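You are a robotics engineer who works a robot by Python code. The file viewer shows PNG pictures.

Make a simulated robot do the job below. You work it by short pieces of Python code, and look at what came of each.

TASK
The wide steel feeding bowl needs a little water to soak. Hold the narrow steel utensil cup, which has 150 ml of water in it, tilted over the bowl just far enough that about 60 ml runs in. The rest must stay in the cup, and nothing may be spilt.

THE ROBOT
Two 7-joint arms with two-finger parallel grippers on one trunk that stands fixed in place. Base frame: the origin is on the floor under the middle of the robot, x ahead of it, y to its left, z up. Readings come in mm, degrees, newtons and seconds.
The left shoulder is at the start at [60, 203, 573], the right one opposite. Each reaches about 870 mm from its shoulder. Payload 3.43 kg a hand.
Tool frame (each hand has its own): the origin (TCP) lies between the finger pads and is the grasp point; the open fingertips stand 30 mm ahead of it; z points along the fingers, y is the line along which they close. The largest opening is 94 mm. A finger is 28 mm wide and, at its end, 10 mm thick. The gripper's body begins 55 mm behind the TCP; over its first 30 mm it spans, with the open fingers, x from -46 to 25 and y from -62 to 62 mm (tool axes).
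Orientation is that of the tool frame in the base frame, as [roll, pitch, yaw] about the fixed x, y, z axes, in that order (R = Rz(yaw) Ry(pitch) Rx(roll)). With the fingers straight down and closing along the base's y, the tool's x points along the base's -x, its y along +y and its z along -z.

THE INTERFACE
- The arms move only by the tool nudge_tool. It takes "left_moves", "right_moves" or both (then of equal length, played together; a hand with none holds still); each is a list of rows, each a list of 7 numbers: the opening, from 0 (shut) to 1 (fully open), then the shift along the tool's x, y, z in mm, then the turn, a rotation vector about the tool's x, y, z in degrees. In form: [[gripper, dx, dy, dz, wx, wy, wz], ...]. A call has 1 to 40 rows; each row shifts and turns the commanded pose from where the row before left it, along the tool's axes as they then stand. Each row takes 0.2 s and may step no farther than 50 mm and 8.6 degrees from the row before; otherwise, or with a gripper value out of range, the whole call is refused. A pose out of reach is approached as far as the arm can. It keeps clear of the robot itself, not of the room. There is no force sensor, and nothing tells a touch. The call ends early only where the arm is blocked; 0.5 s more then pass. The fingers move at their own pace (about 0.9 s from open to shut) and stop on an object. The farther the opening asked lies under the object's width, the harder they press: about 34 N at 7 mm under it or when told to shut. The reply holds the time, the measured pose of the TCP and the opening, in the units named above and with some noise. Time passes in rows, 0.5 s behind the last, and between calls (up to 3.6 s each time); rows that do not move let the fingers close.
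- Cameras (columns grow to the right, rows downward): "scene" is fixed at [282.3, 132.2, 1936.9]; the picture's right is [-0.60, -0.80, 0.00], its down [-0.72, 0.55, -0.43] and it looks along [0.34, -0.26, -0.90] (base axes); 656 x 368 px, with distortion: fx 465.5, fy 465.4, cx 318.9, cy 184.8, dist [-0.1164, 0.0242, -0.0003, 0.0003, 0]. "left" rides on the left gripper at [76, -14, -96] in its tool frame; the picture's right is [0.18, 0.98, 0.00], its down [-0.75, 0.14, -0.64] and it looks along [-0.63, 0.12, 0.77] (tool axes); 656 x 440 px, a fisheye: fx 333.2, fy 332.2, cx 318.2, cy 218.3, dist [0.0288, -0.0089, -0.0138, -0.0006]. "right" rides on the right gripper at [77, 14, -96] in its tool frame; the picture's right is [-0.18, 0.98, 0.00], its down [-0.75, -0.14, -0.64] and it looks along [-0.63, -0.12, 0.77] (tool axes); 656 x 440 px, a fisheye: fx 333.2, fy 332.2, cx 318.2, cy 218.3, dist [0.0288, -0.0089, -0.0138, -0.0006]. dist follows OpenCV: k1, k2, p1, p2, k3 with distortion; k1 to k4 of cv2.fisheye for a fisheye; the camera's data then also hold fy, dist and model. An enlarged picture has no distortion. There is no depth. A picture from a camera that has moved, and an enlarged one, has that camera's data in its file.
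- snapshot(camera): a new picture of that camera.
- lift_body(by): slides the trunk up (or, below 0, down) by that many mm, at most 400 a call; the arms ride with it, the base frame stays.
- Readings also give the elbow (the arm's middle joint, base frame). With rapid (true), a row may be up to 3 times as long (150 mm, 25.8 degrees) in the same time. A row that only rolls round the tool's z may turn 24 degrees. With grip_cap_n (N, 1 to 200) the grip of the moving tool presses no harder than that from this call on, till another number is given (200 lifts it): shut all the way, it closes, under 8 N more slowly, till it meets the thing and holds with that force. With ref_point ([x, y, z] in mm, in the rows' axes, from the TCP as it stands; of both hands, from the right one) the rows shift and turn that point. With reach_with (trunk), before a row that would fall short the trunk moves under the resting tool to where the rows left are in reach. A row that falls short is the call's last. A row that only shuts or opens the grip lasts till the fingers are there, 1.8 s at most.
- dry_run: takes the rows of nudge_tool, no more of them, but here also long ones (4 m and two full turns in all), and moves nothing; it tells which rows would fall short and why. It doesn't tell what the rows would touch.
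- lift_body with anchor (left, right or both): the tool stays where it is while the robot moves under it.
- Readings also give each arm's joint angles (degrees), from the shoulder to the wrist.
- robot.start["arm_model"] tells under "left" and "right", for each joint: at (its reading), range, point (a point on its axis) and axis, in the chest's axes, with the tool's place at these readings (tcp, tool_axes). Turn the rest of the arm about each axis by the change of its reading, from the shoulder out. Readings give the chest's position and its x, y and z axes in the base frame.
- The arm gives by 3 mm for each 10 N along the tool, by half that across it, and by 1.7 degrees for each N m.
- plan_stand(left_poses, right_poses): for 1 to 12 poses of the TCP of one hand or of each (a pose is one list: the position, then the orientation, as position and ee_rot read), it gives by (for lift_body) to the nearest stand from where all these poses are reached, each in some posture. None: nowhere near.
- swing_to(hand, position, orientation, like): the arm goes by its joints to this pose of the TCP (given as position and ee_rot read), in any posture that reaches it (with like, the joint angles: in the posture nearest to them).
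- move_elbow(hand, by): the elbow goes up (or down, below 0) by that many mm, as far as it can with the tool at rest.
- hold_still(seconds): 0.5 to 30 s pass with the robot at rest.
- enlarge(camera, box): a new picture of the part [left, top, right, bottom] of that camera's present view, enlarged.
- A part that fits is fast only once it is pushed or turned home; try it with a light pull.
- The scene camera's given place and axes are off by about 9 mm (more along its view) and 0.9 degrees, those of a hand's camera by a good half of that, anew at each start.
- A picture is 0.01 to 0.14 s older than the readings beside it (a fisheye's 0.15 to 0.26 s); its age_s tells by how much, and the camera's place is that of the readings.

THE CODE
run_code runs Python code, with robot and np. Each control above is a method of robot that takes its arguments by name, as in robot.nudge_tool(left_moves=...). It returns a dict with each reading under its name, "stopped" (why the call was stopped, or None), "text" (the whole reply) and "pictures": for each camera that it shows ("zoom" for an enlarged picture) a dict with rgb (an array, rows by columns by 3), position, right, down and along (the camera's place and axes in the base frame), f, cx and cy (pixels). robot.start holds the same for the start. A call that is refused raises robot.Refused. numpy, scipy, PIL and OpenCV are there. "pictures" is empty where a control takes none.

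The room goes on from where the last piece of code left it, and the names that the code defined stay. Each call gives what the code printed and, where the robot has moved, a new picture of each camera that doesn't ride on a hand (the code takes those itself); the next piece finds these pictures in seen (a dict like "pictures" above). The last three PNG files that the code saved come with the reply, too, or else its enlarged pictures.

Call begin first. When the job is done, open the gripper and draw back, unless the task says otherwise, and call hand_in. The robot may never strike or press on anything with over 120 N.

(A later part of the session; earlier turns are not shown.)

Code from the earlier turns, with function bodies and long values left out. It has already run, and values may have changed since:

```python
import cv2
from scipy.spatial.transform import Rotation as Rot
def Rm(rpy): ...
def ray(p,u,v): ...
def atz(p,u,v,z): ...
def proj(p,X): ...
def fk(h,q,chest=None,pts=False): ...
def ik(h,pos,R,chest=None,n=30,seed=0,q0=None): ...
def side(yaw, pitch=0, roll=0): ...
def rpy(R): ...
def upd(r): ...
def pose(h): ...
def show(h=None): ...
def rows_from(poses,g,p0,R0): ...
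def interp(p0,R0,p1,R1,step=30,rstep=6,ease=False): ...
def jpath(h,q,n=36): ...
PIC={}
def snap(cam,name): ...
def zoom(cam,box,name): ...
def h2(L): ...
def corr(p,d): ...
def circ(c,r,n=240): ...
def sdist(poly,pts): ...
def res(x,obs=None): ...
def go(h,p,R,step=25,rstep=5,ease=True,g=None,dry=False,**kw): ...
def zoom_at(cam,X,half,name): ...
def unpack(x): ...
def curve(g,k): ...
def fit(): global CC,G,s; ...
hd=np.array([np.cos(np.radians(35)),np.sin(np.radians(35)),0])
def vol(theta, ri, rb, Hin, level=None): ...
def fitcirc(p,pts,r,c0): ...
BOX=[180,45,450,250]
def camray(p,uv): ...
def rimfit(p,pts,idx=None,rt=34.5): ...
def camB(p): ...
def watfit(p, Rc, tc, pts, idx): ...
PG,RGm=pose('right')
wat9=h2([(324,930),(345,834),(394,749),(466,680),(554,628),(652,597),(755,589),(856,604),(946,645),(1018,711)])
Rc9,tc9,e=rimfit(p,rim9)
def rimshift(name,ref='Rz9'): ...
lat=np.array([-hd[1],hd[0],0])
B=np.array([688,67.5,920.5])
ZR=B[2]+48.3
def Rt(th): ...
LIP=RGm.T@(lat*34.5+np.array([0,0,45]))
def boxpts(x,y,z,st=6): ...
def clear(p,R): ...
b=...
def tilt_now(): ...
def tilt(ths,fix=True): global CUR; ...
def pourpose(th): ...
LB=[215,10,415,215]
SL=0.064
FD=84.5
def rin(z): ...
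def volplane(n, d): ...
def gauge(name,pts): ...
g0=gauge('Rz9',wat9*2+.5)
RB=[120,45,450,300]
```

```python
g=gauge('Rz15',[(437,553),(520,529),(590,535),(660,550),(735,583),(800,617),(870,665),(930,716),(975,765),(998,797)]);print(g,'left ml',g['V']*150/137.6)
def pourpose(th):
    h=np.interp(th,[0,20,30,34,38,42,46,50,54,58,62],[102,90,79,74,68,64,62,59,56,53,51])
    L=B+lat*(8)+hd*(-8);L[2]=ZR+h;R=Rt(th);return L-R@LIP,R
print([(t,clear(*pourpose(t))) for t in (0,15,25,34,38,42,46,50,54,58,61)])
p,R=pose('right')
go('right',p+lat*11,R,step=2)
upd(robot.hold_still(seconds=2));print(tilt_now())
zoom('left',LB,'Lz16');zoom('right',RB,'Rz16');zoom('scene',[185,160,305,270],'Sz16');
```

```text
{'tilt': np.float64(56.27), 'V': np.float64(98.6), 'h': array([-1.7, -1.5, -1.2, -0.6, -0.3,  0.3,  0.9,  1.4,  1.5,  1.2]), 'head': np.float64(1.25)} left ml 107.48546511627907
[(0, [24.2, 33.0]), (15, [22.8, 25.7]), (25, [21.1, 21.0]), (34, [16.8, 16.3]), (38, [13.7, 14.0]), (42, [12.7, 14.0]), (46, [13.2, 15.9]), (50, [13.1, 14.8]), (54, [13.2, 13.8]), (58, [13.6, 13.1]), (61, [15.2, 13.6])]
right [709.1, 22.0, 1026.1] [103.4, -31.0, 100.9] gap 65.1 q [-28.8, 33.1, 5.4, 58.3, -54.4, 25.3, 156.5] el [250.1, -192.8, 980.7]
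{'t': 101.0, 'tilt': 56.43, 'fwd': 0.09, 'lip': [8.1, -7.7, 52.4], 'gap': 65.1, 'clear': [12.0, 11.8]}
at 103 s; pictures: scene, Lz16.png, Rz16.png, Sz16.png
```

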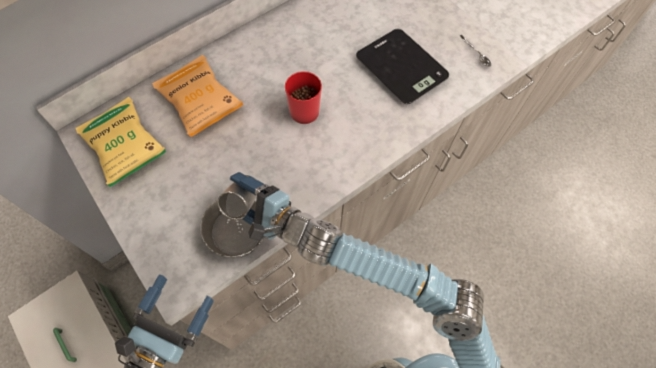

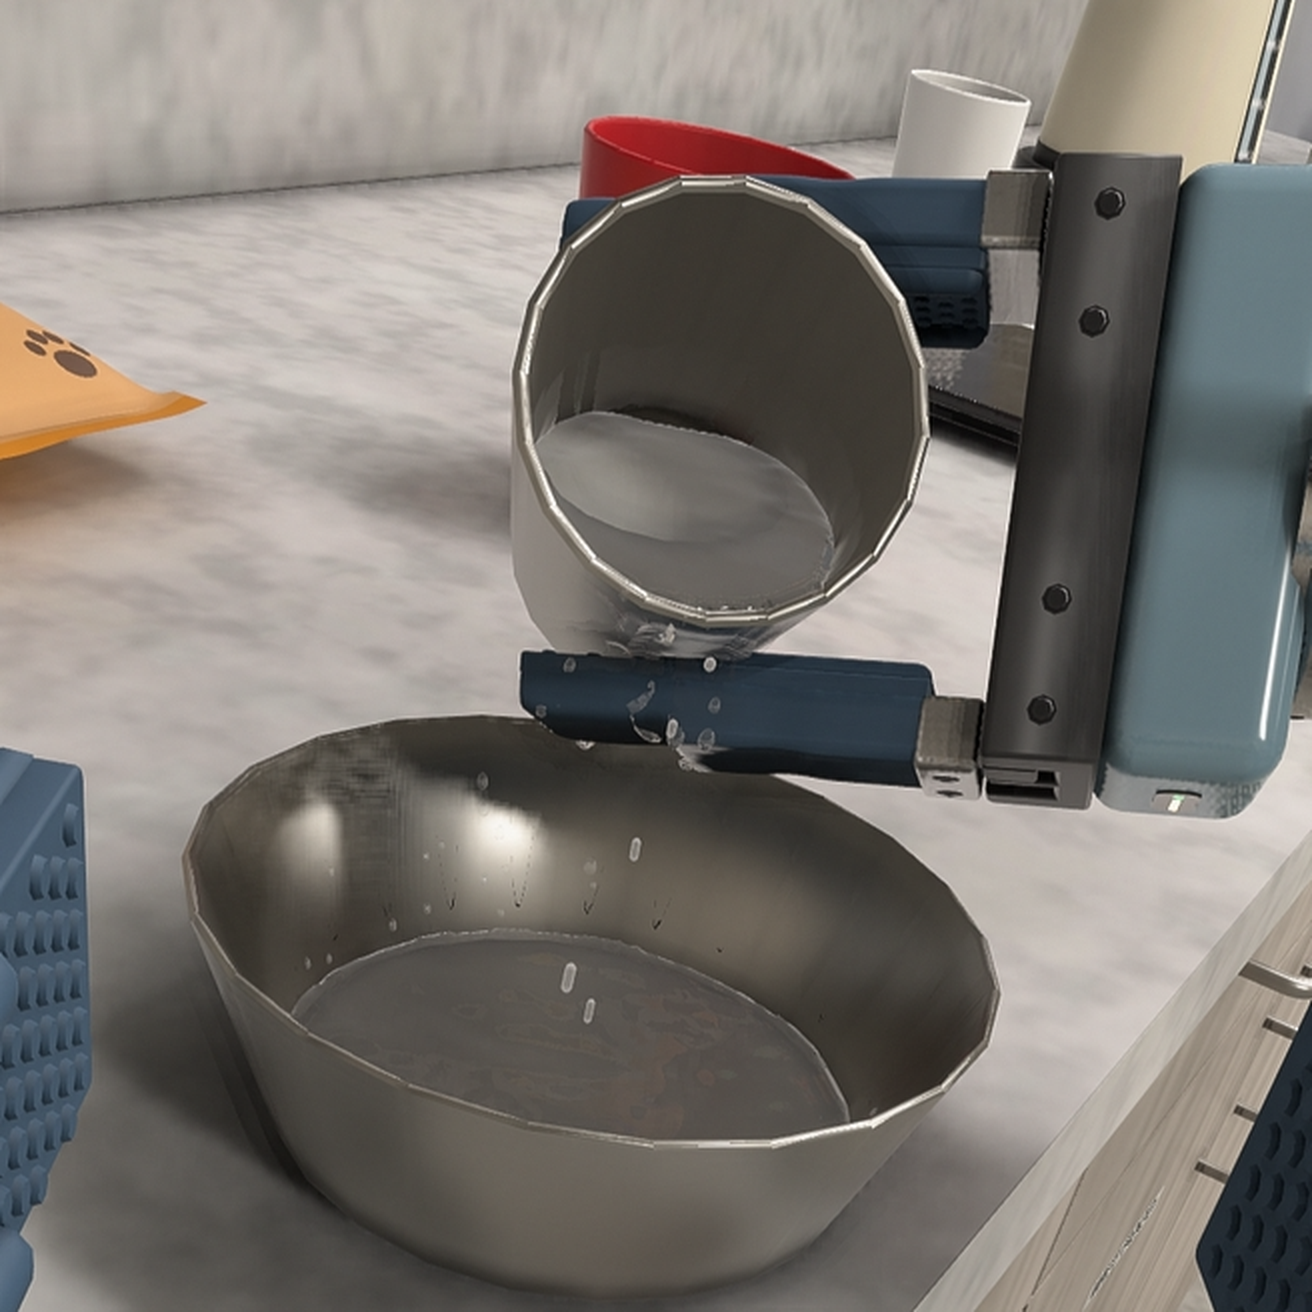

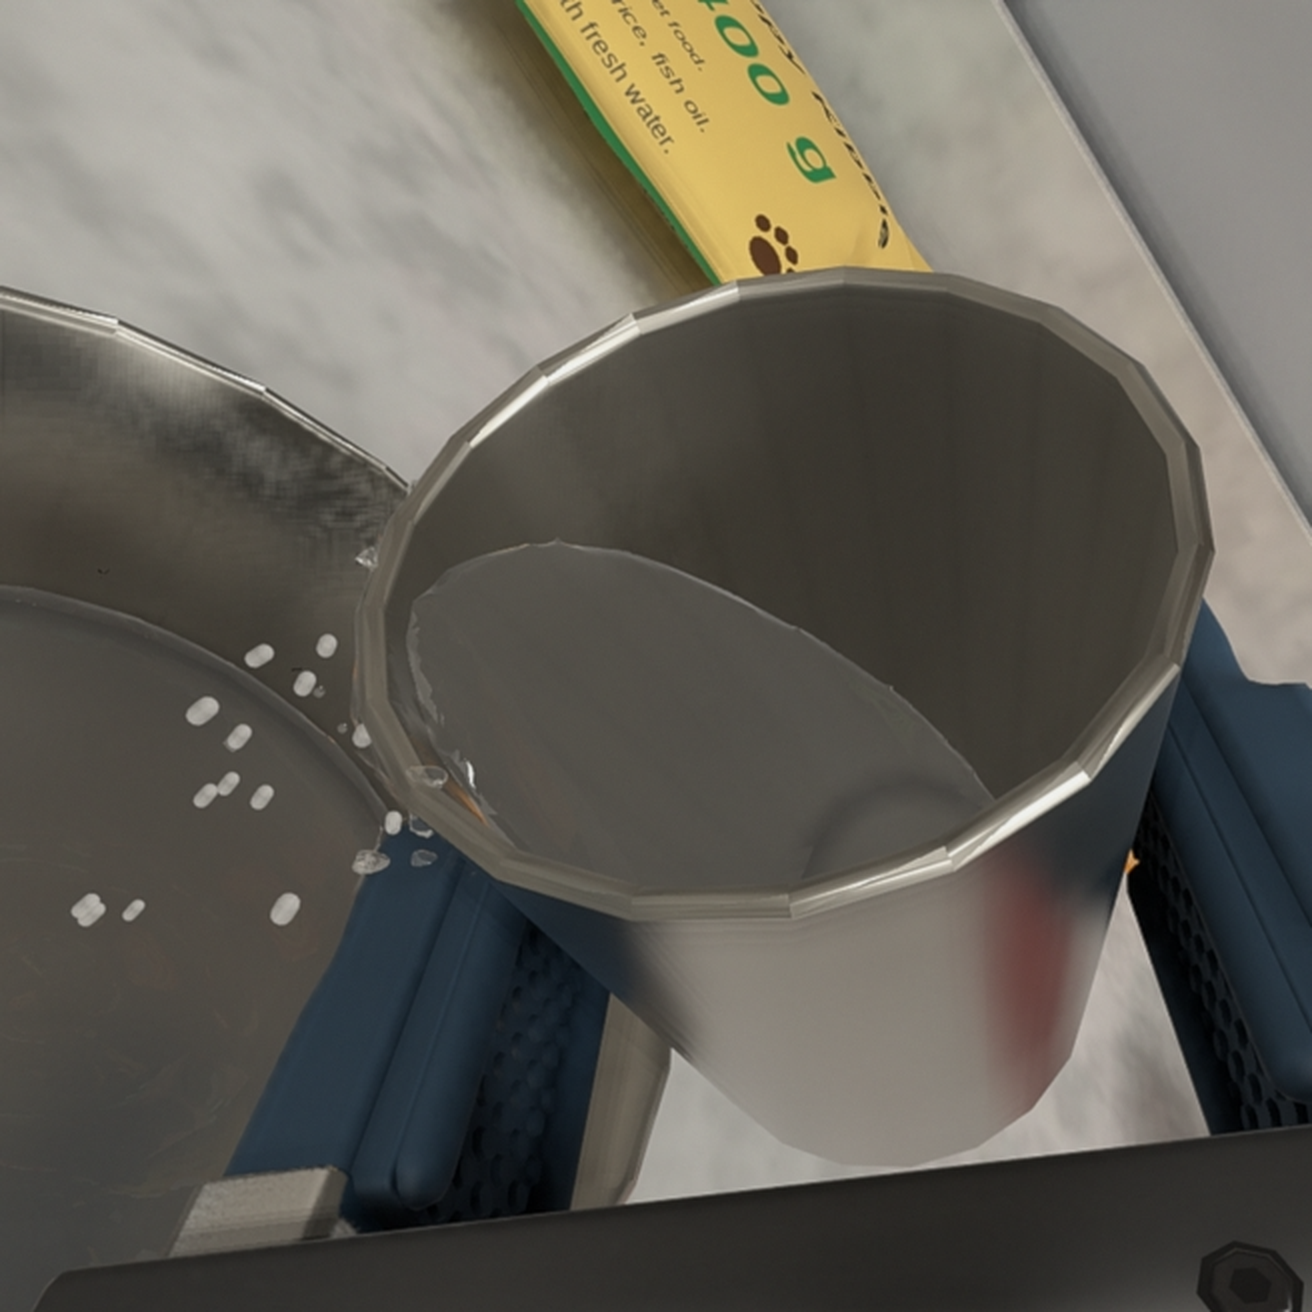

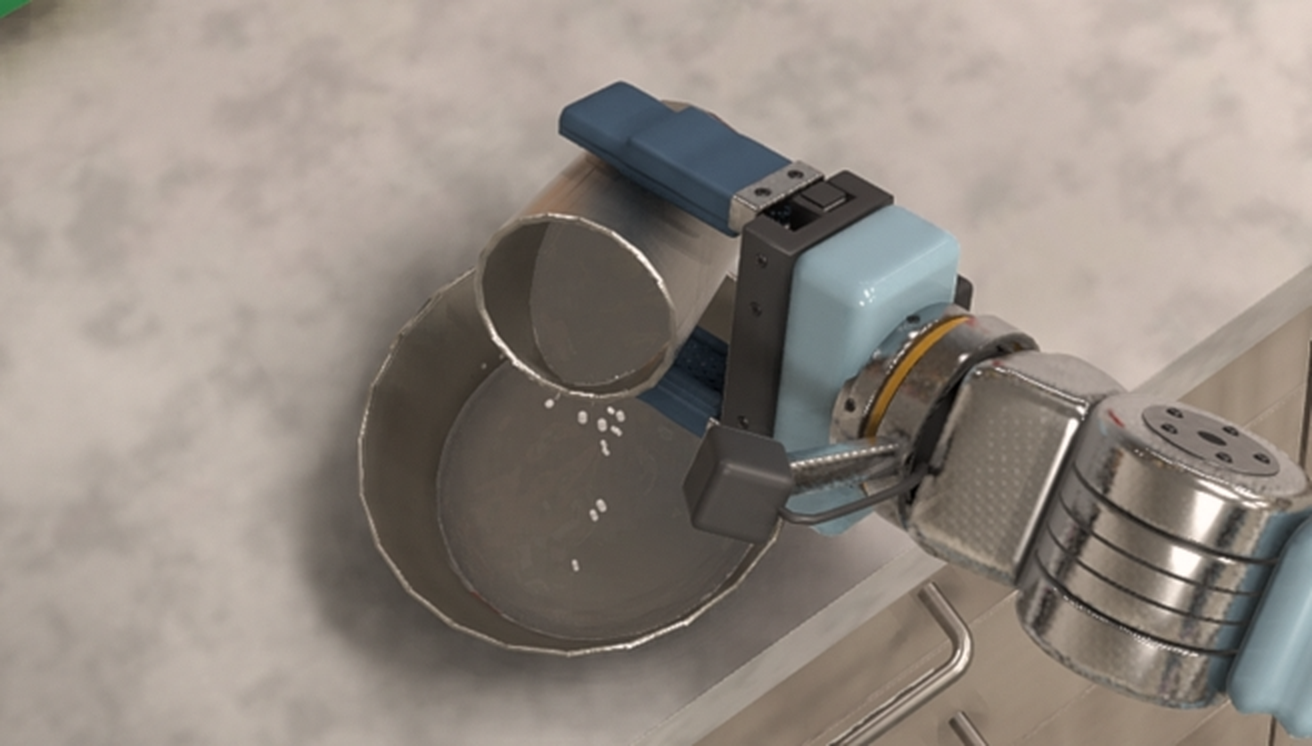

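```python
s_=(1-np.cos(np.linspace(0,np.pi,23)[1:]))/2
ok=tilt(list(56.4*(1-s_)))
if not ok: ok=tilt(list(56.4-(56.4-20)*s_))
upd(robot.hold_still(seconds=3));print(tilt_now());show('right')
zoom('right',BOX,'Rz17');zoom('left',LB,'Lz17');
```

```text
{'t': 111.4, 'tilt': 0.45, 'fwd': -0.01, 'lip': [7.7, -8.6, 101.3], 'gap': 65.1, 'clear': [23.2, 32.4]}
{'t': 114.4, 'tilt': 0.47, 'fwd': 0.09, 'lip': [7.8, -8.5, 101.2], 'gap': 65.1, 'clear': [23.2, 32.4]}
right [696.4, 40.4, 1025.3] [178.5, -69.5, 36.6] gap 65.1 q [-19.7, 38.5, 23.0, 43.3, -25.8, 41.7, 173.5] el [281.0, -197.8, 957.6]
at 114 s; pictures: scene, Rz17.png, Lz17.png
```

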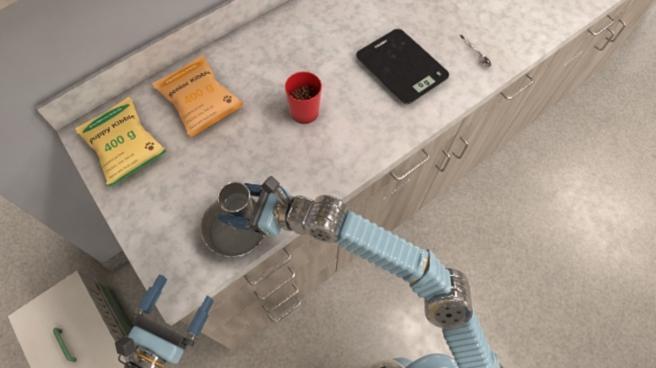

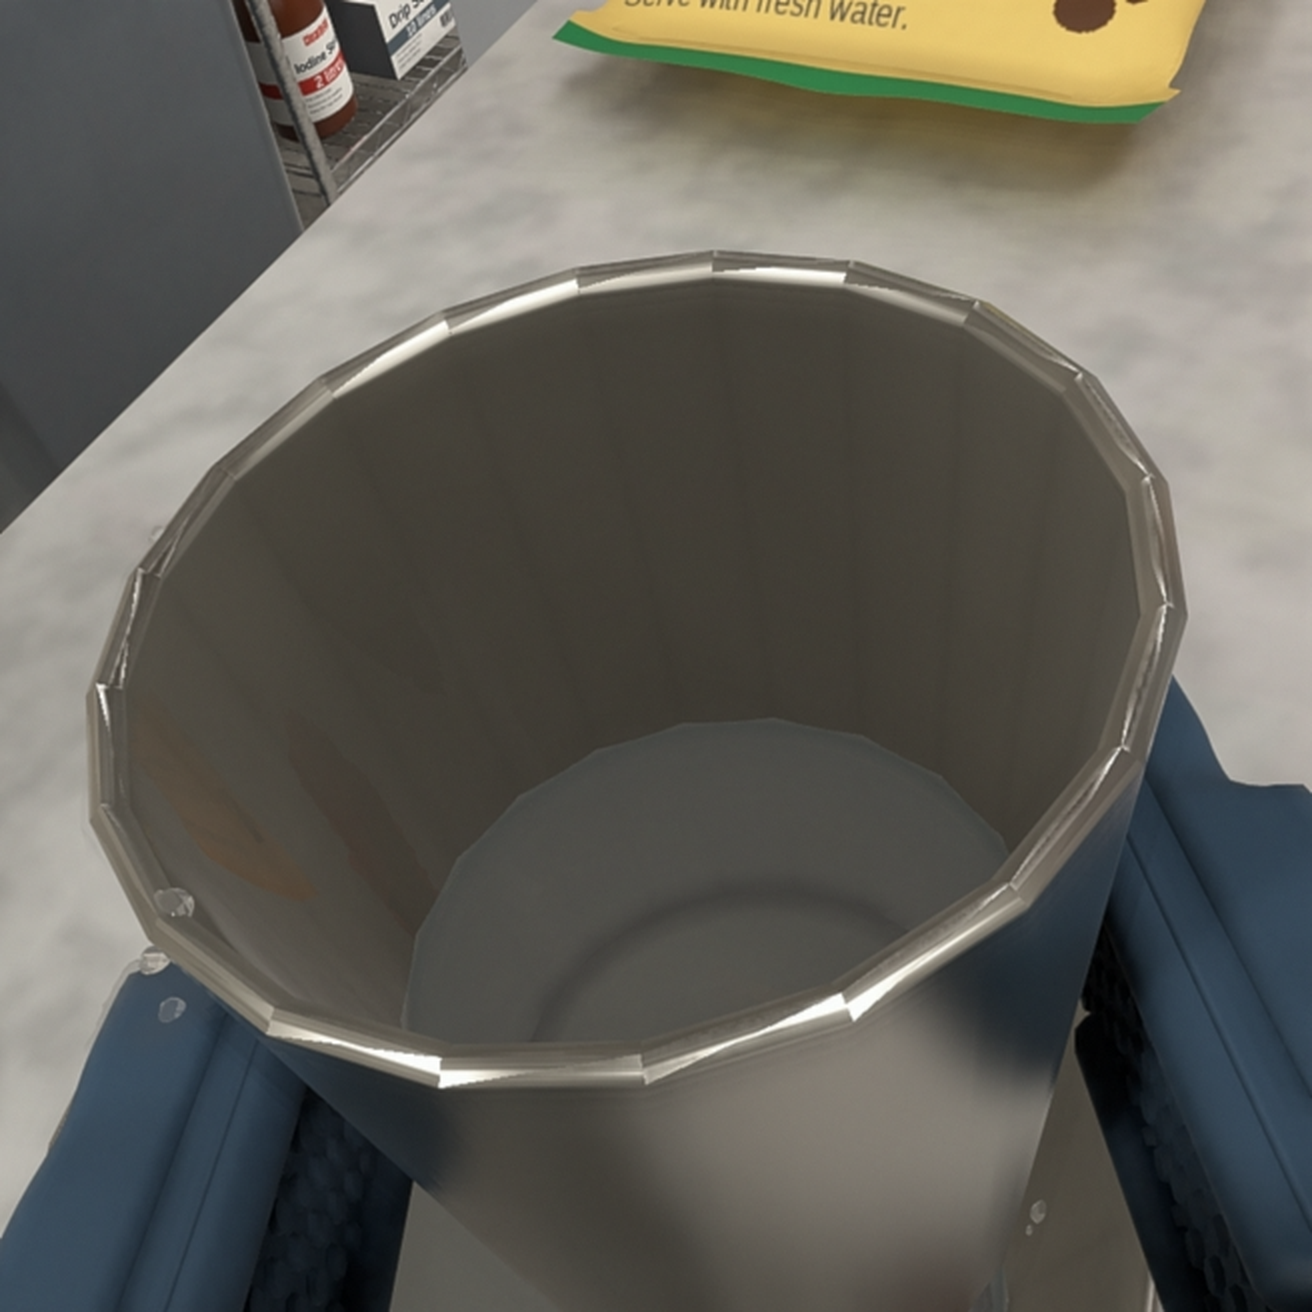

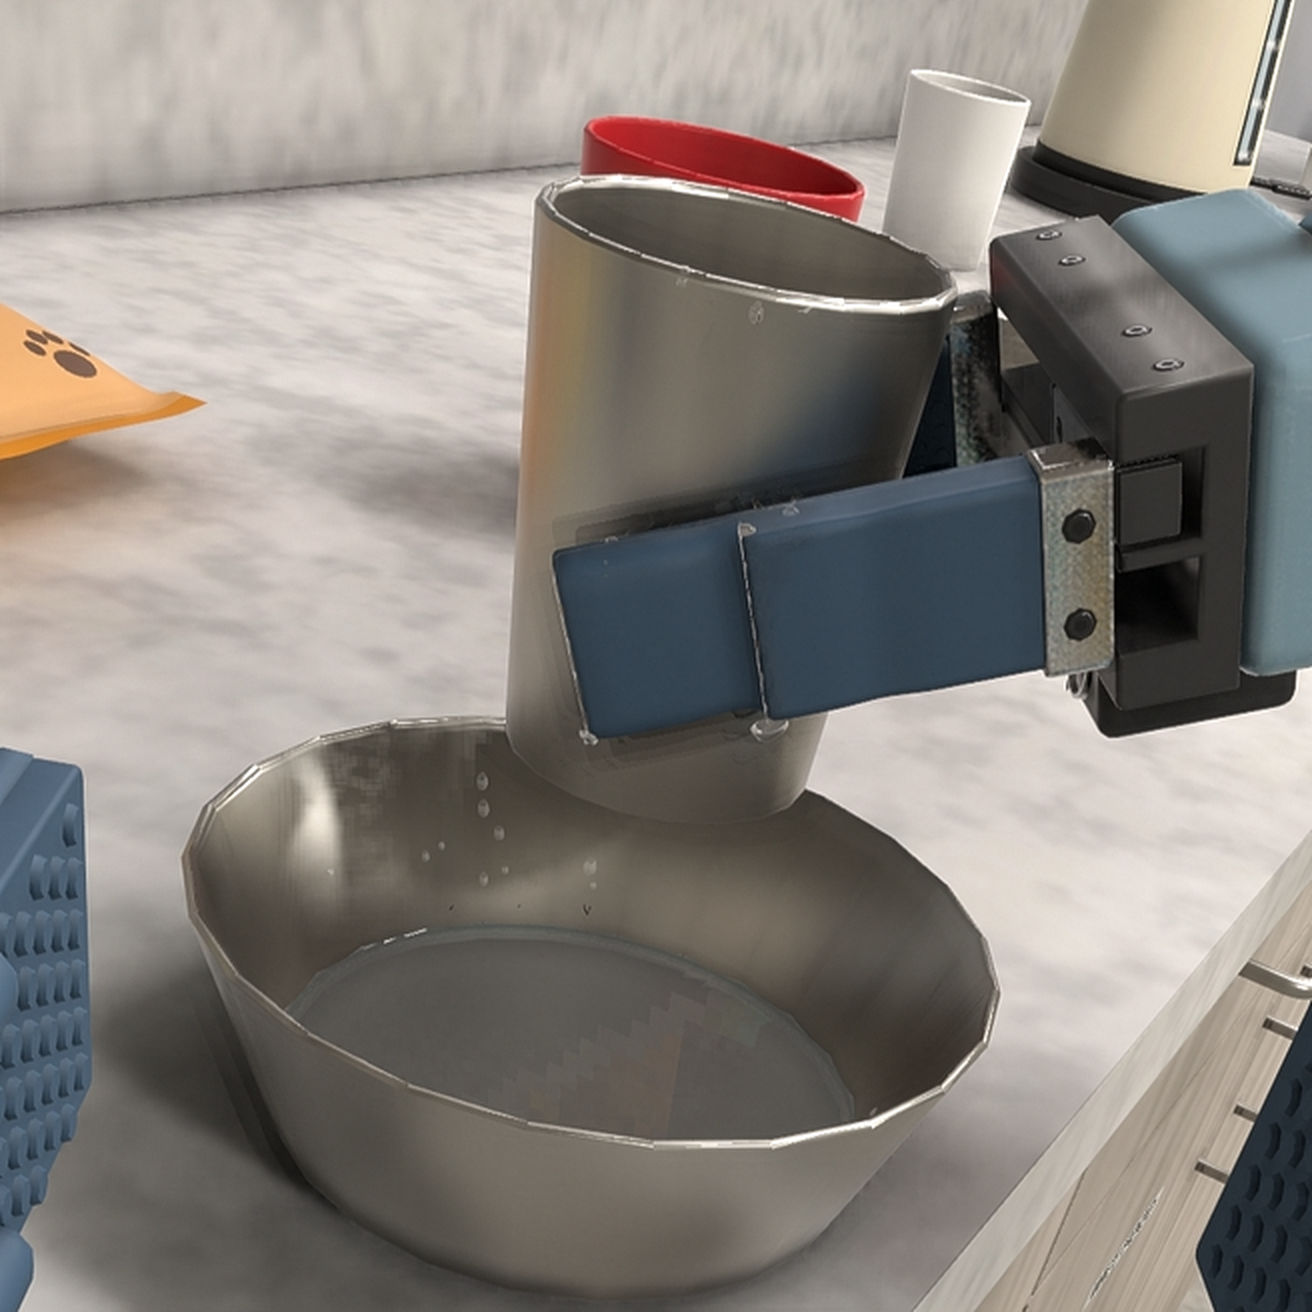

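```python
w17=[(415,938),(456,859),(518,797),(596,749),(684,723),(774,718),(862,735),(941,775),(1003,838)]
rim17=h2([(716,249),(855,259),(988,302),(1099,379),(1170,486),(1187,620),(1143,764),(1029,906),(854,1020),(645,1085),(441,1089),(268,1033),(150,939),(89,819),(87,692),(131,572),(212,466),(318,378),(441,311),(575,267)])
Rc,tc,e=rimfit(PIC['Rz17'],rim17);print(e,tc-tc9,np.degrees(Rot.from_matrix(Rc@Rc9.T).as_rotvec()))
for (R_,t_) in ((Rc9,tc9),(Rc,tc)):
    print(watfit(PIC['Rz17'],R_,t_,h2(w17),np.arange(9)-5))
g=gauge('Rz17',w17);print(g,'left',g['V']*150/g0['V'],'abs drop',g0['V']-g['V'])
# bowl: dry floor edge and water edge in the same left view
p=PIC['Lz17']
def bowl_level(pts):
    out=[]
    for uv in h2(pts):
        f=lambda z: np.hypot(*(atz(p,*uv,z)-b)[:2])-(74.0-(b[2]-z)*(74.0-56.1)/44.8)
        from scipy.optimize import brentq
        out.append(brentq(f,890,975))
    return np.array(out)
fl=bowl_level([(347,987),(410,960),(480,948),(560,951),(635,964),(700,990),(760,1022)]);wl=bowl_level([(320,975),(380,942),(440,927),(520,926),(600,936),(680,957),(750,992),(800,1030)])
print(fl.round(1),wl.round(1),(wl.mean()-fl.mean())*np.pi*57.2**2/1000)
```

```text
1.2872410025235737 [ 0.0032001  -0.18435054  0.12303021] [-0.20170365  0.03962383  0.07184458]
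(array([-46.08953489,  29.55095346]), np.float64(0.33788885069602526))
(array([-46.06620697,  29.5670724 ]), np.float64(0.3702926599502802))
{'tilt': np.float64(0.12), 'V': np.float64(95.8), 'h': array([-0.1,  0. , -0.2, -0. , -0.1, -0.1,  0.1,  0.2,  0.2]), 'head': np.float64(-46.16)} left 101.84266477675408 abs drop 45.3
[924.9 925.2 925.5 925.5 926.  925.6 926. ] [930.1 930.4 930.5 930.  929.9 930.3 930.  929.9] 47.25032293374409
at 114 s; pictures: none, as the robot has not moved
```

```python
g16=gauge('Rz16',[(437,580),(520,546),(590,546),(660,562),(735,596),(800,629),(870,675),(930,728),(975,776),(993,798)]);print(g16,g16['V']*150/137.6)
TH=np.arange(30,66,.5)
def Vk(t,head): return volplane(np.array([-np.sin(np.radians(t)),0,np.cos(np.radians(t))]),0.7*np.cos(np.radians(t))-33.2*np.sin(np.radians(t))+head)*150/g0['V']
V0t=np.array([Vk(t,0) for t in TH]);At=np.array([Vk(t,1)-Vk(t,0) for t in TH])
def sim(T,A,V,c,dth,marks=()):
    out=[];ts=np.arange(T[0],T[-1],.02);Vs=[]
    for t in ts:
        th=np.interp(t,T,A)+dth;h=max(0,(V-np.interp(th,TH,V0t))/np.interp(th,TH,At));V-=c*h*h*.02;Vs.append(V)
    return [round(float(np.interp(m,ts,Vs)),1) for m in marks],V
T=[78.4,81.2,84.4,87.0,107,109,111];A=[34,44.6,44.6,56.43,56.43,30,0]
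for c in (0.3,0.6,1.0,2.0):
    from scipy.optimize import brentq
    dth=brentq(lambda d:sim(T,A,150,c,d)[1]-102.2,-4,4)
    print(c,round(dth,2),sim(T,A,150,c,dth,[81.4,84.2,87.2,92.3,101.5])[0],[(th,w,round(sim([0,1,2.5,2.5+w,3+w,4+w],[40,52,th,th,th-3,40],102.2,c,dth)[1],1)) for th in (59.5,60,60.5) for w in (2,4)])
```

```text
{'tilt': np.float64(56.34), 'V': np.float64(92.3), 'h': array([-1.6, -1.4, -0.9, -0.5, -0.5,  0.2,  0.9,  1.1,  1.3,  1.4]), 'head': np.float64(-0.0)} 100.61773255813954
0.3 -0.15 [149.9, 149.1, 129.9, 109.4, 103.4] [(59.5, 2, np.float64(95.9)), (59.5, 4, np.float64(93.2)), (60, 2, np.float64(94.4)), (60, 4, np.float64(91.4)), (60.5, 2, np.float64(92.8)), (60.5, 4, np.float64(89.5))]
0.6 -0.54 [149.9, 149.2, 123.7, 106.4, 102.9] [(59.5, 2, np.float64(94.3)), (59.5, 4, np.float64(91.8)), (60, 2, np.float64(92.5)), (60, 4, np.float64(89.7)), (60.5, 2, np.float64(90.5)), (60.5, 4, np.float64(87.5))]
1.0 -0.7 [149.9, 149.1, 119.2, 104.9, 102.6] [(59.5, 2, np.float64(92.9)), (59.5, 4, np.float64(90.7)), (60, 2, np.float64(90.9)), (60, 4, np.float64(88.5)), (60.5, 2, np.float64(88.7)), (60.5, 4, np.float64(86.2))]
2.0 -0.83 [149.8, 148.9, 113.9, 103.7, 102.4] [(59.5, 2, np.float64(91.1)), (59.5, 4, np.float64(89.5)), (60, 2, np.float64(88.9)), (60, 4, np.float64(87.2)), (60.5, 2, np.float64(86.6)), (60.5, 4, np.float64(84.8))]
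at 114 s; pictures: none, as the robot has not moved
```

```python
def pourpose(th):
    h=np.interp(th,[0,20,30,34,38,42,46,50,54,58,62],[102,90,79,74,68,64,61,57,54,51,49])
    L=B+lat*np.interp(th,[0,45],[6,14])+hd*(-7);L[2]=ZR+h;R=Rt(th);return L-R@LIP,R
cl=[(t,clear(*pourpose(t))) for t in (0,15,25,34,38,42,46,50,54,58,61)];print(cl)
assert min(min(c) for t,c in cl)>8
s_=(1-np.cos(np.linspace(0,np.pi,25)[1:]))/2
assert tilt(list(49*s_))
upd(robot.hold_still(seconds=1));print(tilt_now())
assert tilt([50,51.5,53,54.5,56,57.5,58.7,59.6,60.2])
zoom('left',LB,'Lz18a')
upd(robot.hold_still(seconds=1.8));print(tilt_now())
a0=tilt_now()['tilt']
s_=(1-np.cos(np.linspace(0,np.pi,21)[1:]))/2
assert tilt([a0-1.5,a0-4,a0-7]+list((a0-9)*(1-s_)+1*s_))
upd(robot.hold_still(seconds=3));print(tilt_now());show('right')
zoom('right',BOX,'Rz18');zoom('left',LB,'Lz18');
```

```text
[(0, [23.0, 33.0]), (15, [23.2, 25.6]), (25, [22.2, 20.8]), (34, [18.8, 15.6]), (38, [16.2, 12.8]), (42, [15.6, 12.2]), (46, [15.8, 13.0]), (50, [15.0, 13.5]), (54, [15.0, 12.5]), (58, [15.3, 11.8]), (61, [16.2, 11.8])]
{'t': 119.6, 'tilt': 48.6, 'fwd': -0.14, 'lip': [14.4, -8.0, 59.1], 'gap': 65.1, 'clear': [15.6, 14.2]}
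{'t': 120.7, 'tilt': 48.48, 'fwd': -0.1, 'lip': [14.3, -7.9, 59.0], 'gap': 65.1, 'clear': [15.4, 14.0]}
{'t': 122.7, 'tilt': 60.21, 'fwd': 0.03, 'lip': [14.2, -6.5, 50.6], 'gap': 65.1, 'clear': [16.6, 12.5]}
{'t': 125.8, 'tilt': 60.33, 'fwd': 0.05, 'lip': [14.1, -6.7, 50.7], 'gap': 65.1, 'clear': [16.7, 12.6]}
{'t': 130.6, 'tilt': 1.3, 'fwd': 0.24, 'lip': [5.6, -7.3, 99.1], 'gap': 65.1, 'clear': [20.3, 30.4]}
{'t': 133.6, 'tilt': 1.36, 'fwd': 0.34, 'lip': [5.7, -7.1, 99.1], 'gap': 65.1, 'clear': [20.4, 30.5]}
right [699.2, 38.9, 1023.7] [176.1, -69.2, 39.3] gap 65.1 q [-20.9, 39.0, 19.7, 42.0, -22.1, 41.9, 170.4] el [280.2, -197.3, 955.5]
at 134 s; pictures: scene, Lz18a.png, Rz18.png, Lz18.png
```

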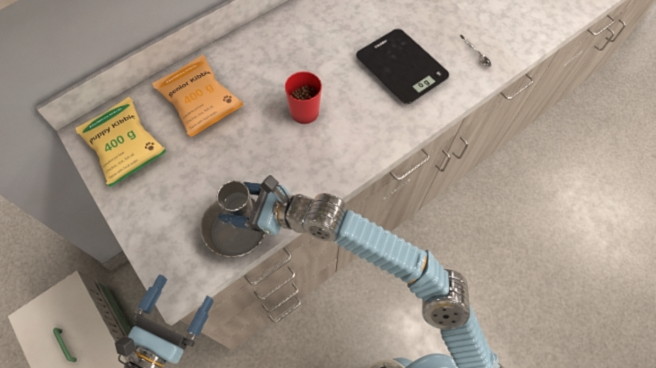

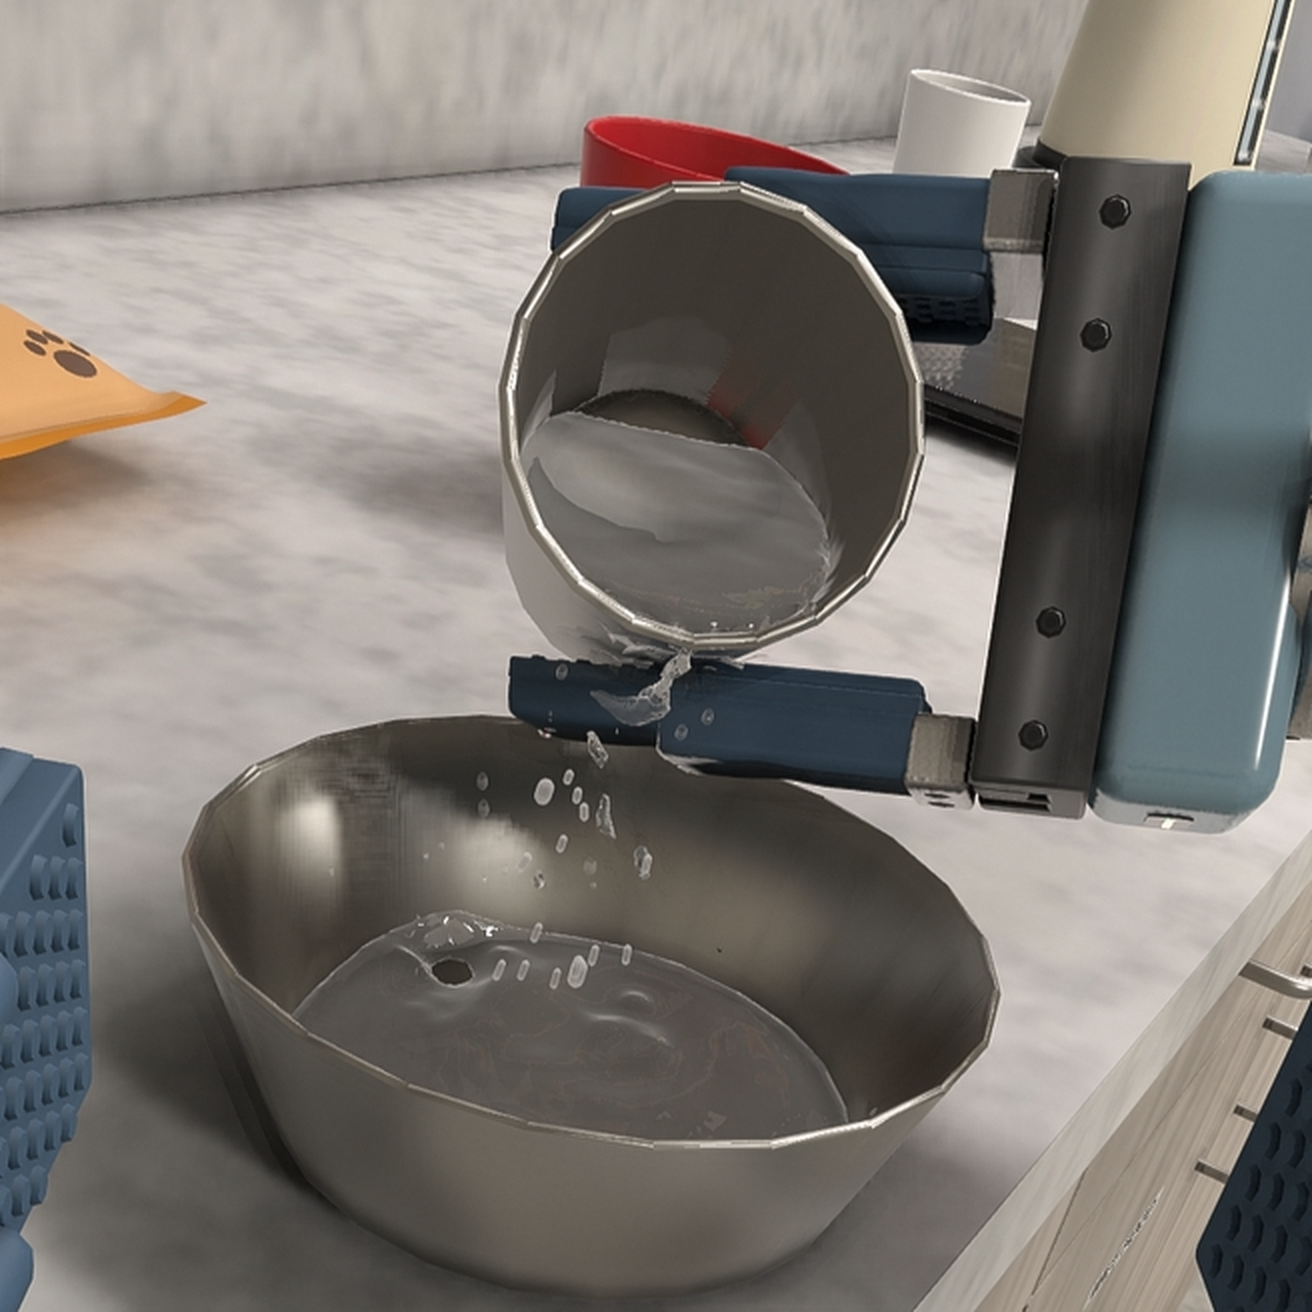

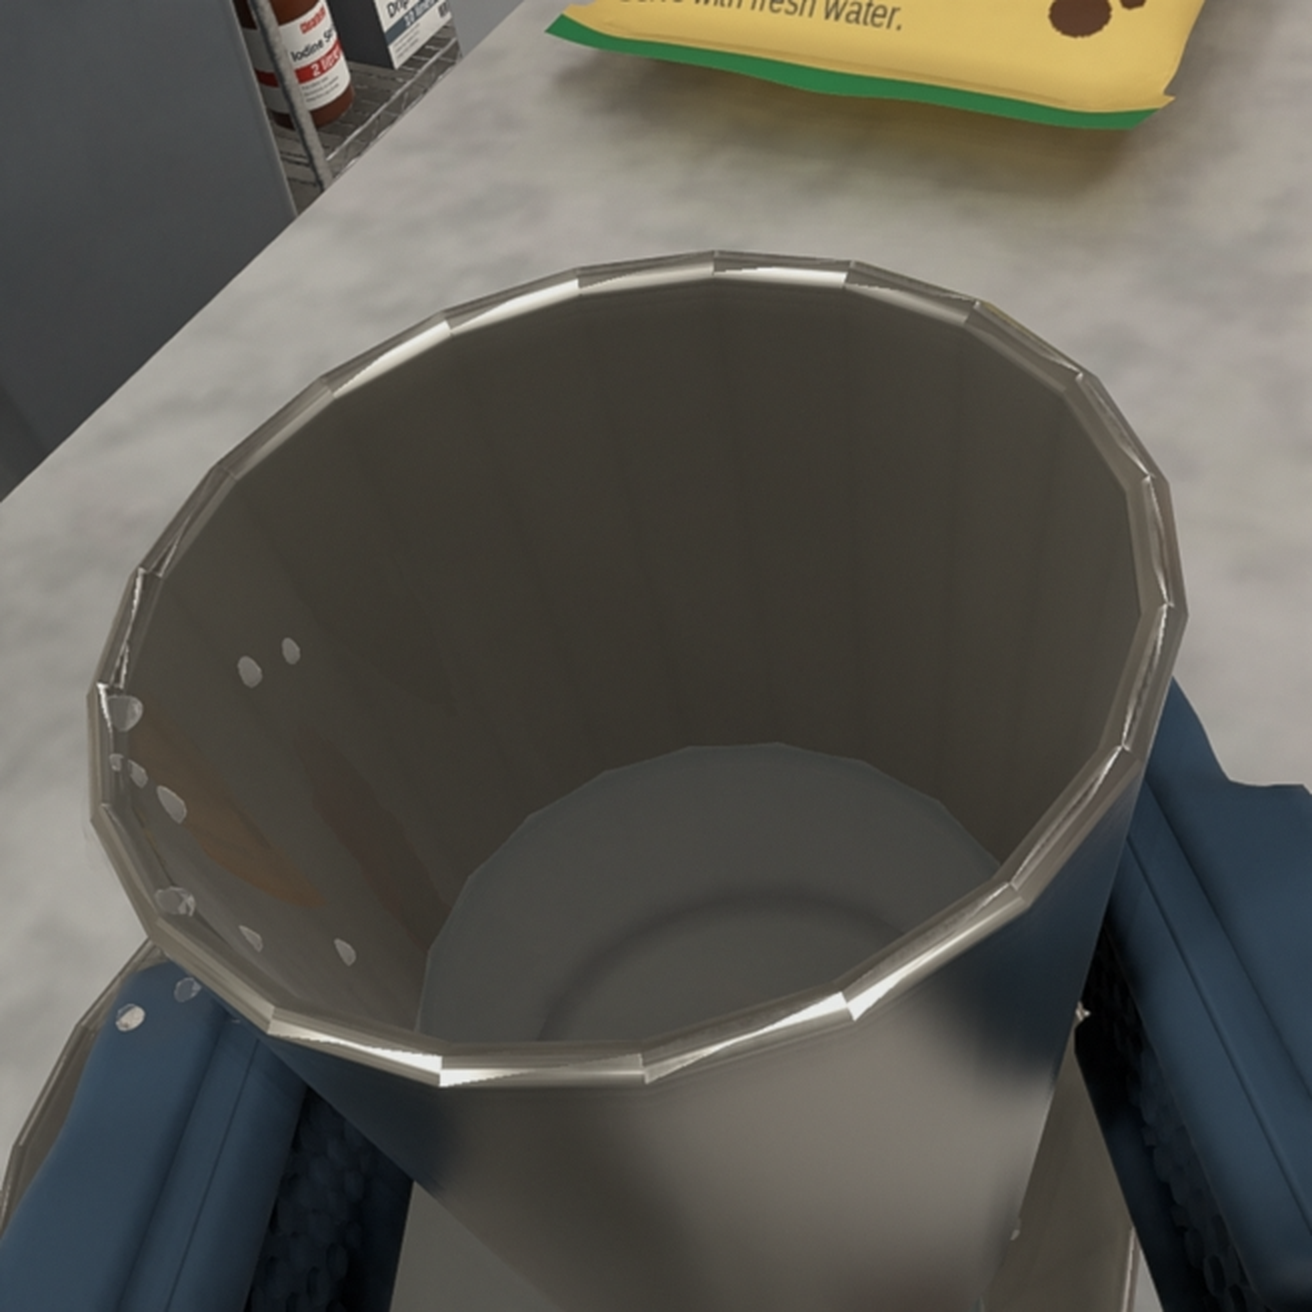

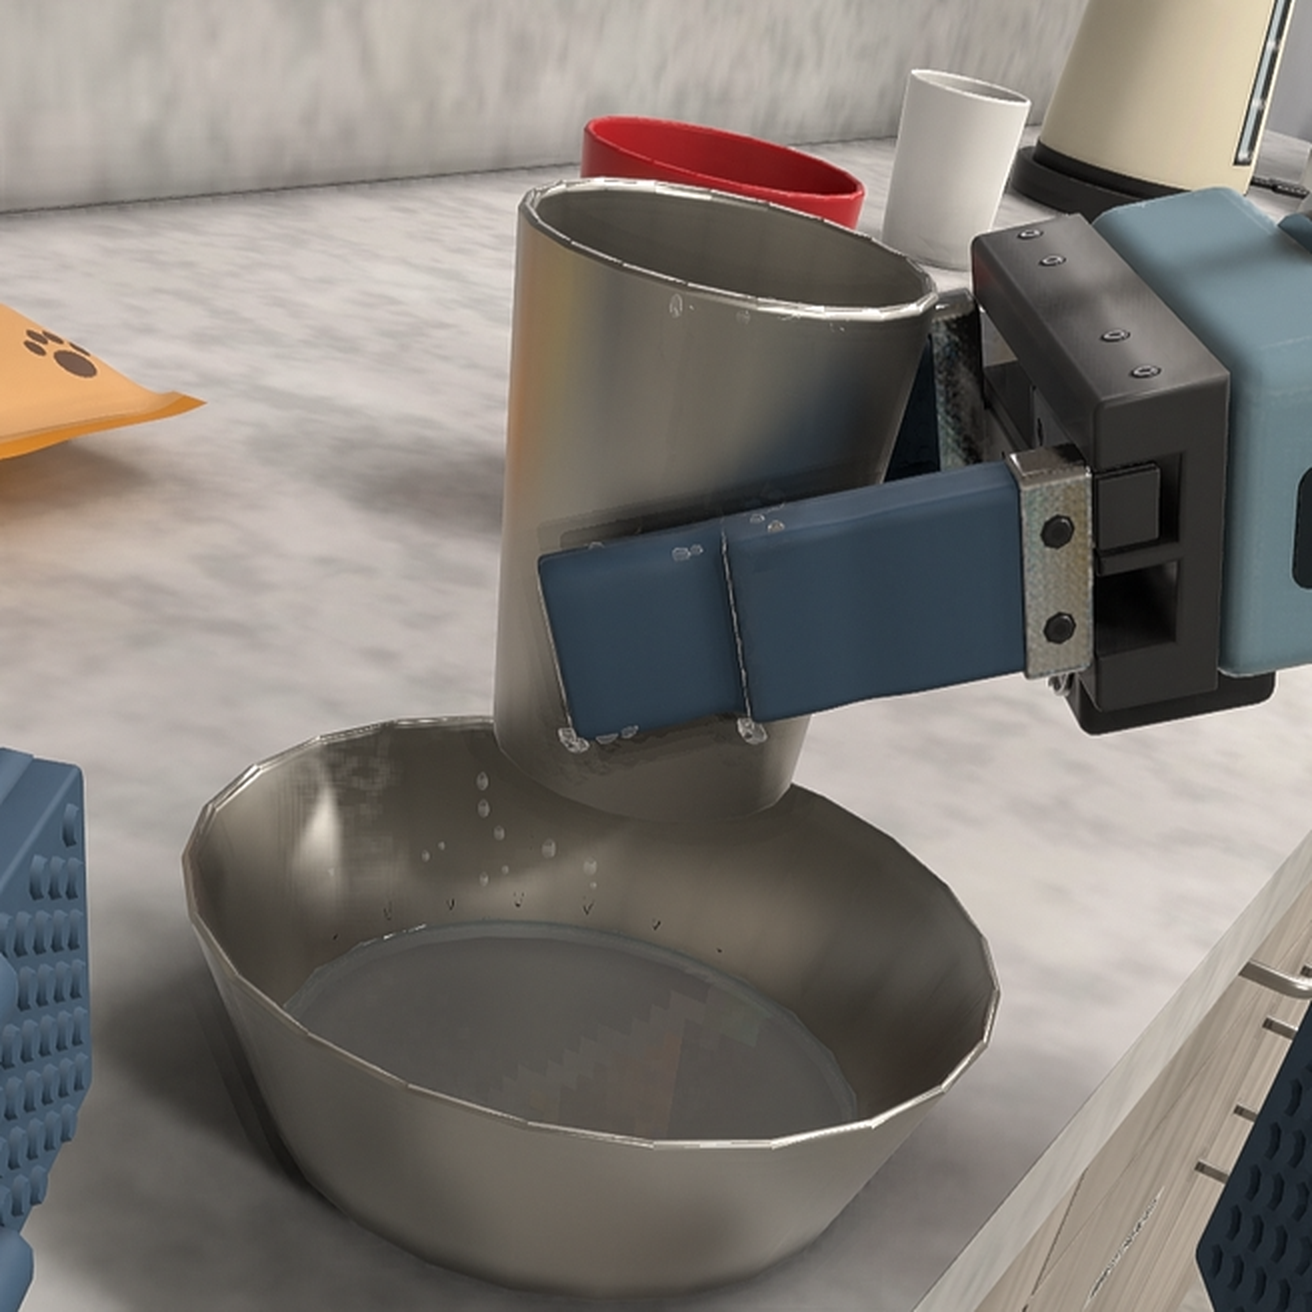

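```python
w18=[(427,952),(467,877),(528,817),(605,772),(690,747),(778,743),(864,761),(940,801),(998,862)]
print(watfit(PIC['Rz18'],Rc,tc,h2(w18),np.arange(9)-5))
g=gauge('Rz18',w18);print(g,'left',g['V']*150/g0['V'],'abs drop',g0['V']-g['V'])
def rowedge(name,cols,y0,y1):
    a=cv2.GaussianBlur(cv2.resize(PIC[name]['rgb'],(1312,1312),interpolation=cv2.INTER_CUBIC).astype(float),(0,0),1.5);return a
p=PIC['Lz18'];wl=bowl_level([(320,969),(380,937),(440,922),(520,921),(600,931),(680,952),(750,985),(800,1021)]);print(wl.round(1),(wl.mean()-fl.mean())*np.pi*57.3**2/1000)
upd(robot.hold_still(seconds=8))
zoom('left',[235,115,385,215],'Lz19');zoom('scene',[180,160,300,270],'Sz19');
```

```text
(array([-49.42108297,  29.2831799 ]), np.float64(0.8979870129089357))
{'tilt': np.float64(1.31), 'V': np.float64(86.4), 'h': array([ 0. ,  0. , -0.2, -0.2, -0.2, -0.1,  0.1,  0.3,  0.2]), 'head': np.float64(-49.13)} left 91.84975194897237 abs drop 54.69999999999999
[931.1 931.3 931.5 931.  930.9 931.2 931.3 931.3] 58.31143004877927
at 142 s; pictures: scene, Lz19.png, Sz19.png
```

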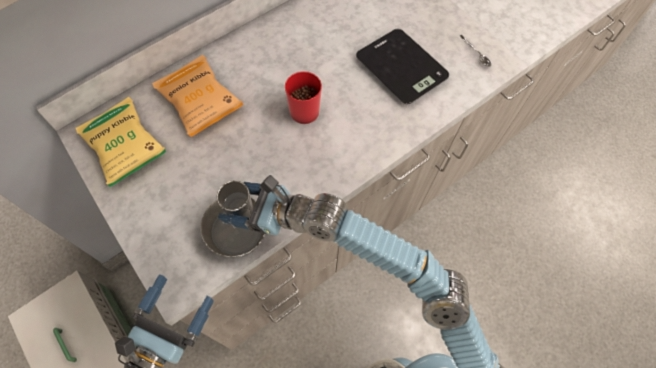

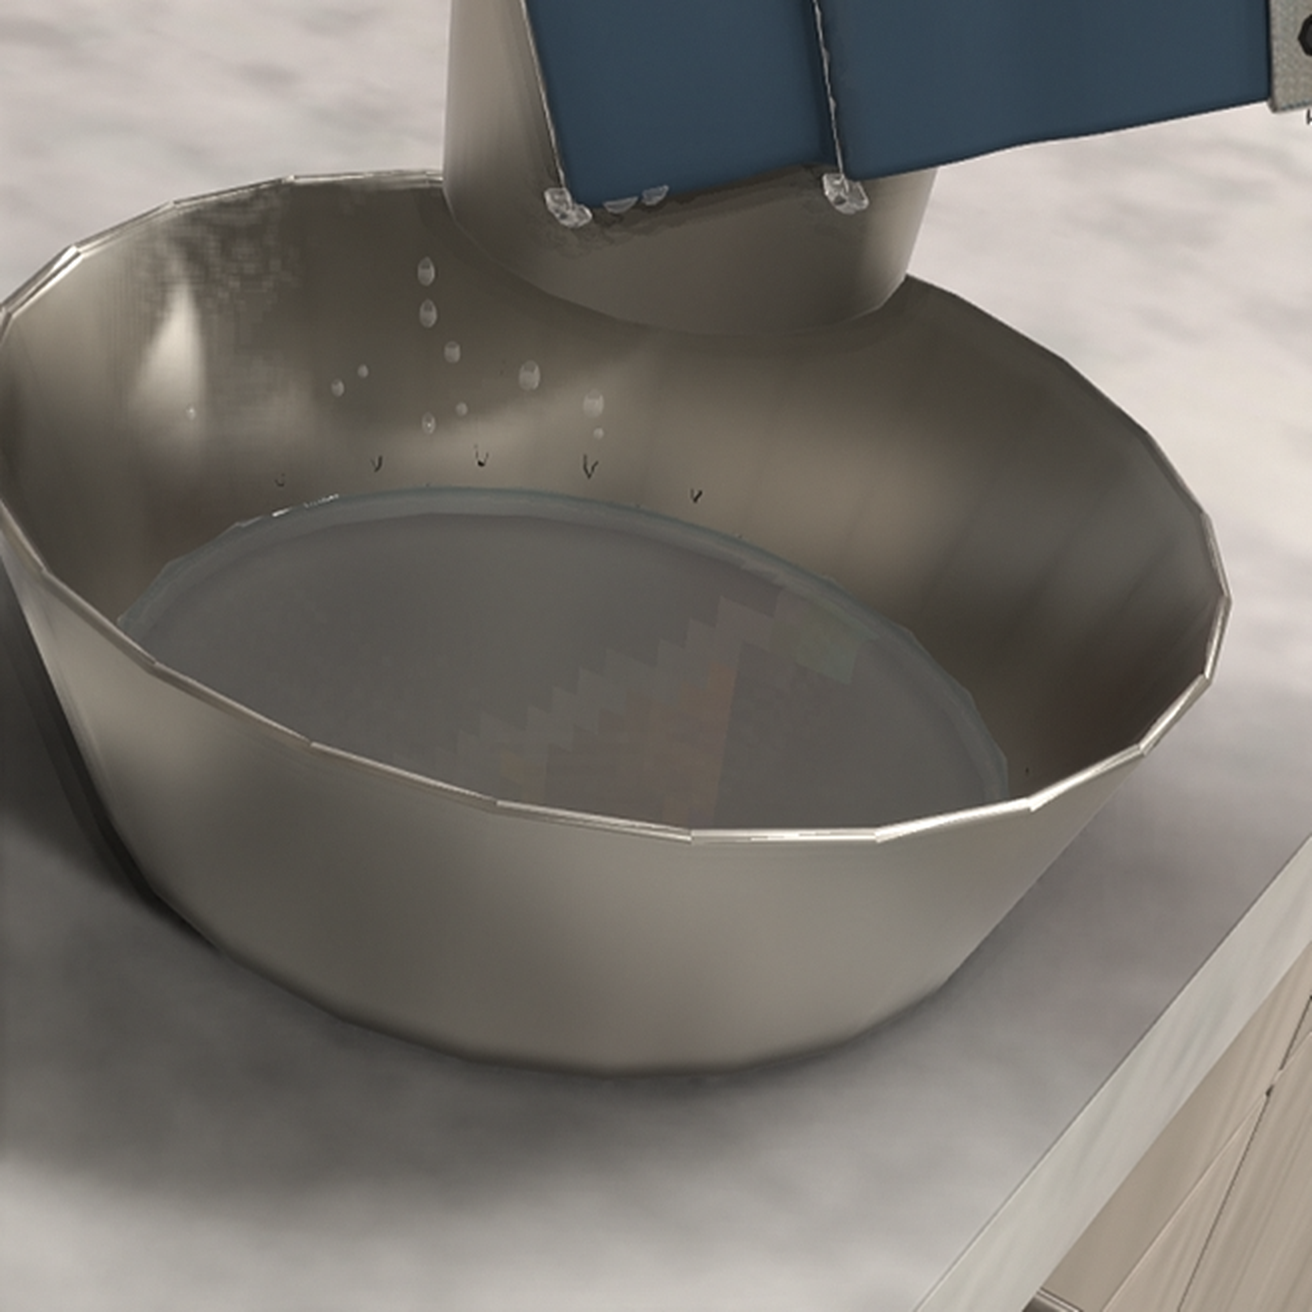

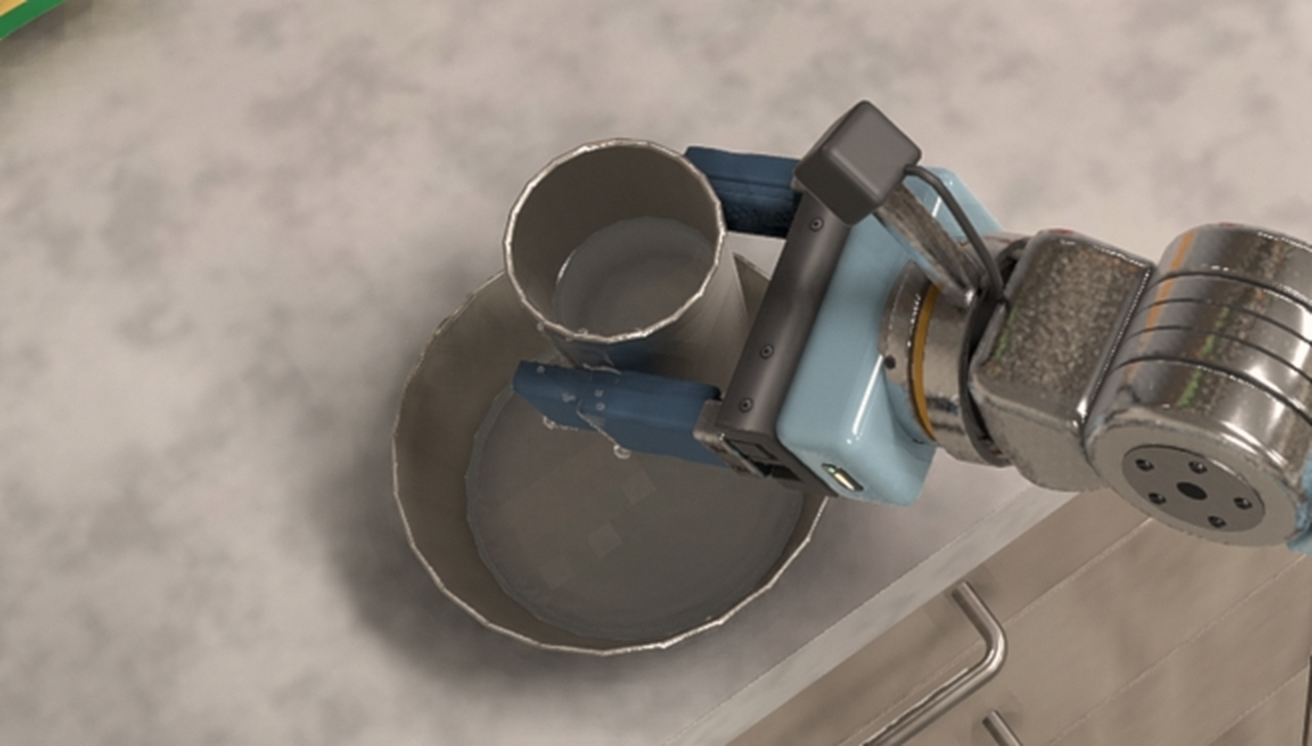

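```python
p0,R0=pose('right')
w1=np.array([685,-70,1030.]);w2=PG+[2,0,20]
path=interp(p0,R0,w1,RGm,20,5)+interp(w1,RGm,w2,RGm,20,5)
t=robot.dry_run(right_moves=rows_from(path,0,p0,R0))['text'];print(t)
assert t.startswith('every row')
go('right',w1,RGm,step=10);upd(robot.hold_still(seconds=0.5))
go('right',w2,RGm,step=12);upd(robot.hold_still(seconds=0.7))
go('right',PG+[2,0,4],RGm,step=3);upd(robot.hold_still(seconds=0.7));print(PG,tilt_now());show('right')
zoom('right',BOX,'Rz20');zoom('scene',[180,160,320,270],'Sz20');zoom('left',[215,70,415,225],'Lz20');
```

```text
every row is in reach
right [686.0, -68.9, 1029.3] [179.6, -69.8, 35.8] gap 65.1 q [-3.9, 28.4, 28.5, 53.9, -13.0, 40.9, 160.4] el [247.7, -272.6, 972.7]
right [652.1, -297.2, 982.7] [179.7, -70.0, 35.8] gap 65.1 q [37.4, 20.3, 43.6, 63.0, 15.7, 48.9, 126.4] el [187.6, -374.5, 960.8]
right [655.2, -296.4, 964.3] [-179.1, -69.2, 34.8] gap 65.1 q [38.6, 20.2, 43.6, 65.8, 16.8, 47.4, 124.9] el [188.3, -378.3, 962.6]
[ 651.6 -297.5  961.4] {'t': 156.7, 'tilt': 0.58, 'fwd': 0.4, 'lip': [-245.2, -235.5, 40.7], 'gap': 65.1, 'clear': [2.4, 19.6]}
right [655.2, -296.5, 964.2] [-179.0, -69.2, 34.7] gap 65.1 q [38.6, 20.3, 43.6, 65.8, 16.7, 47.4, 125.0] el [188.3, -378.3, 962.6]
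at 157 s; pictures: scene, Rz20.png, Sz20.png, Lz20.png
```

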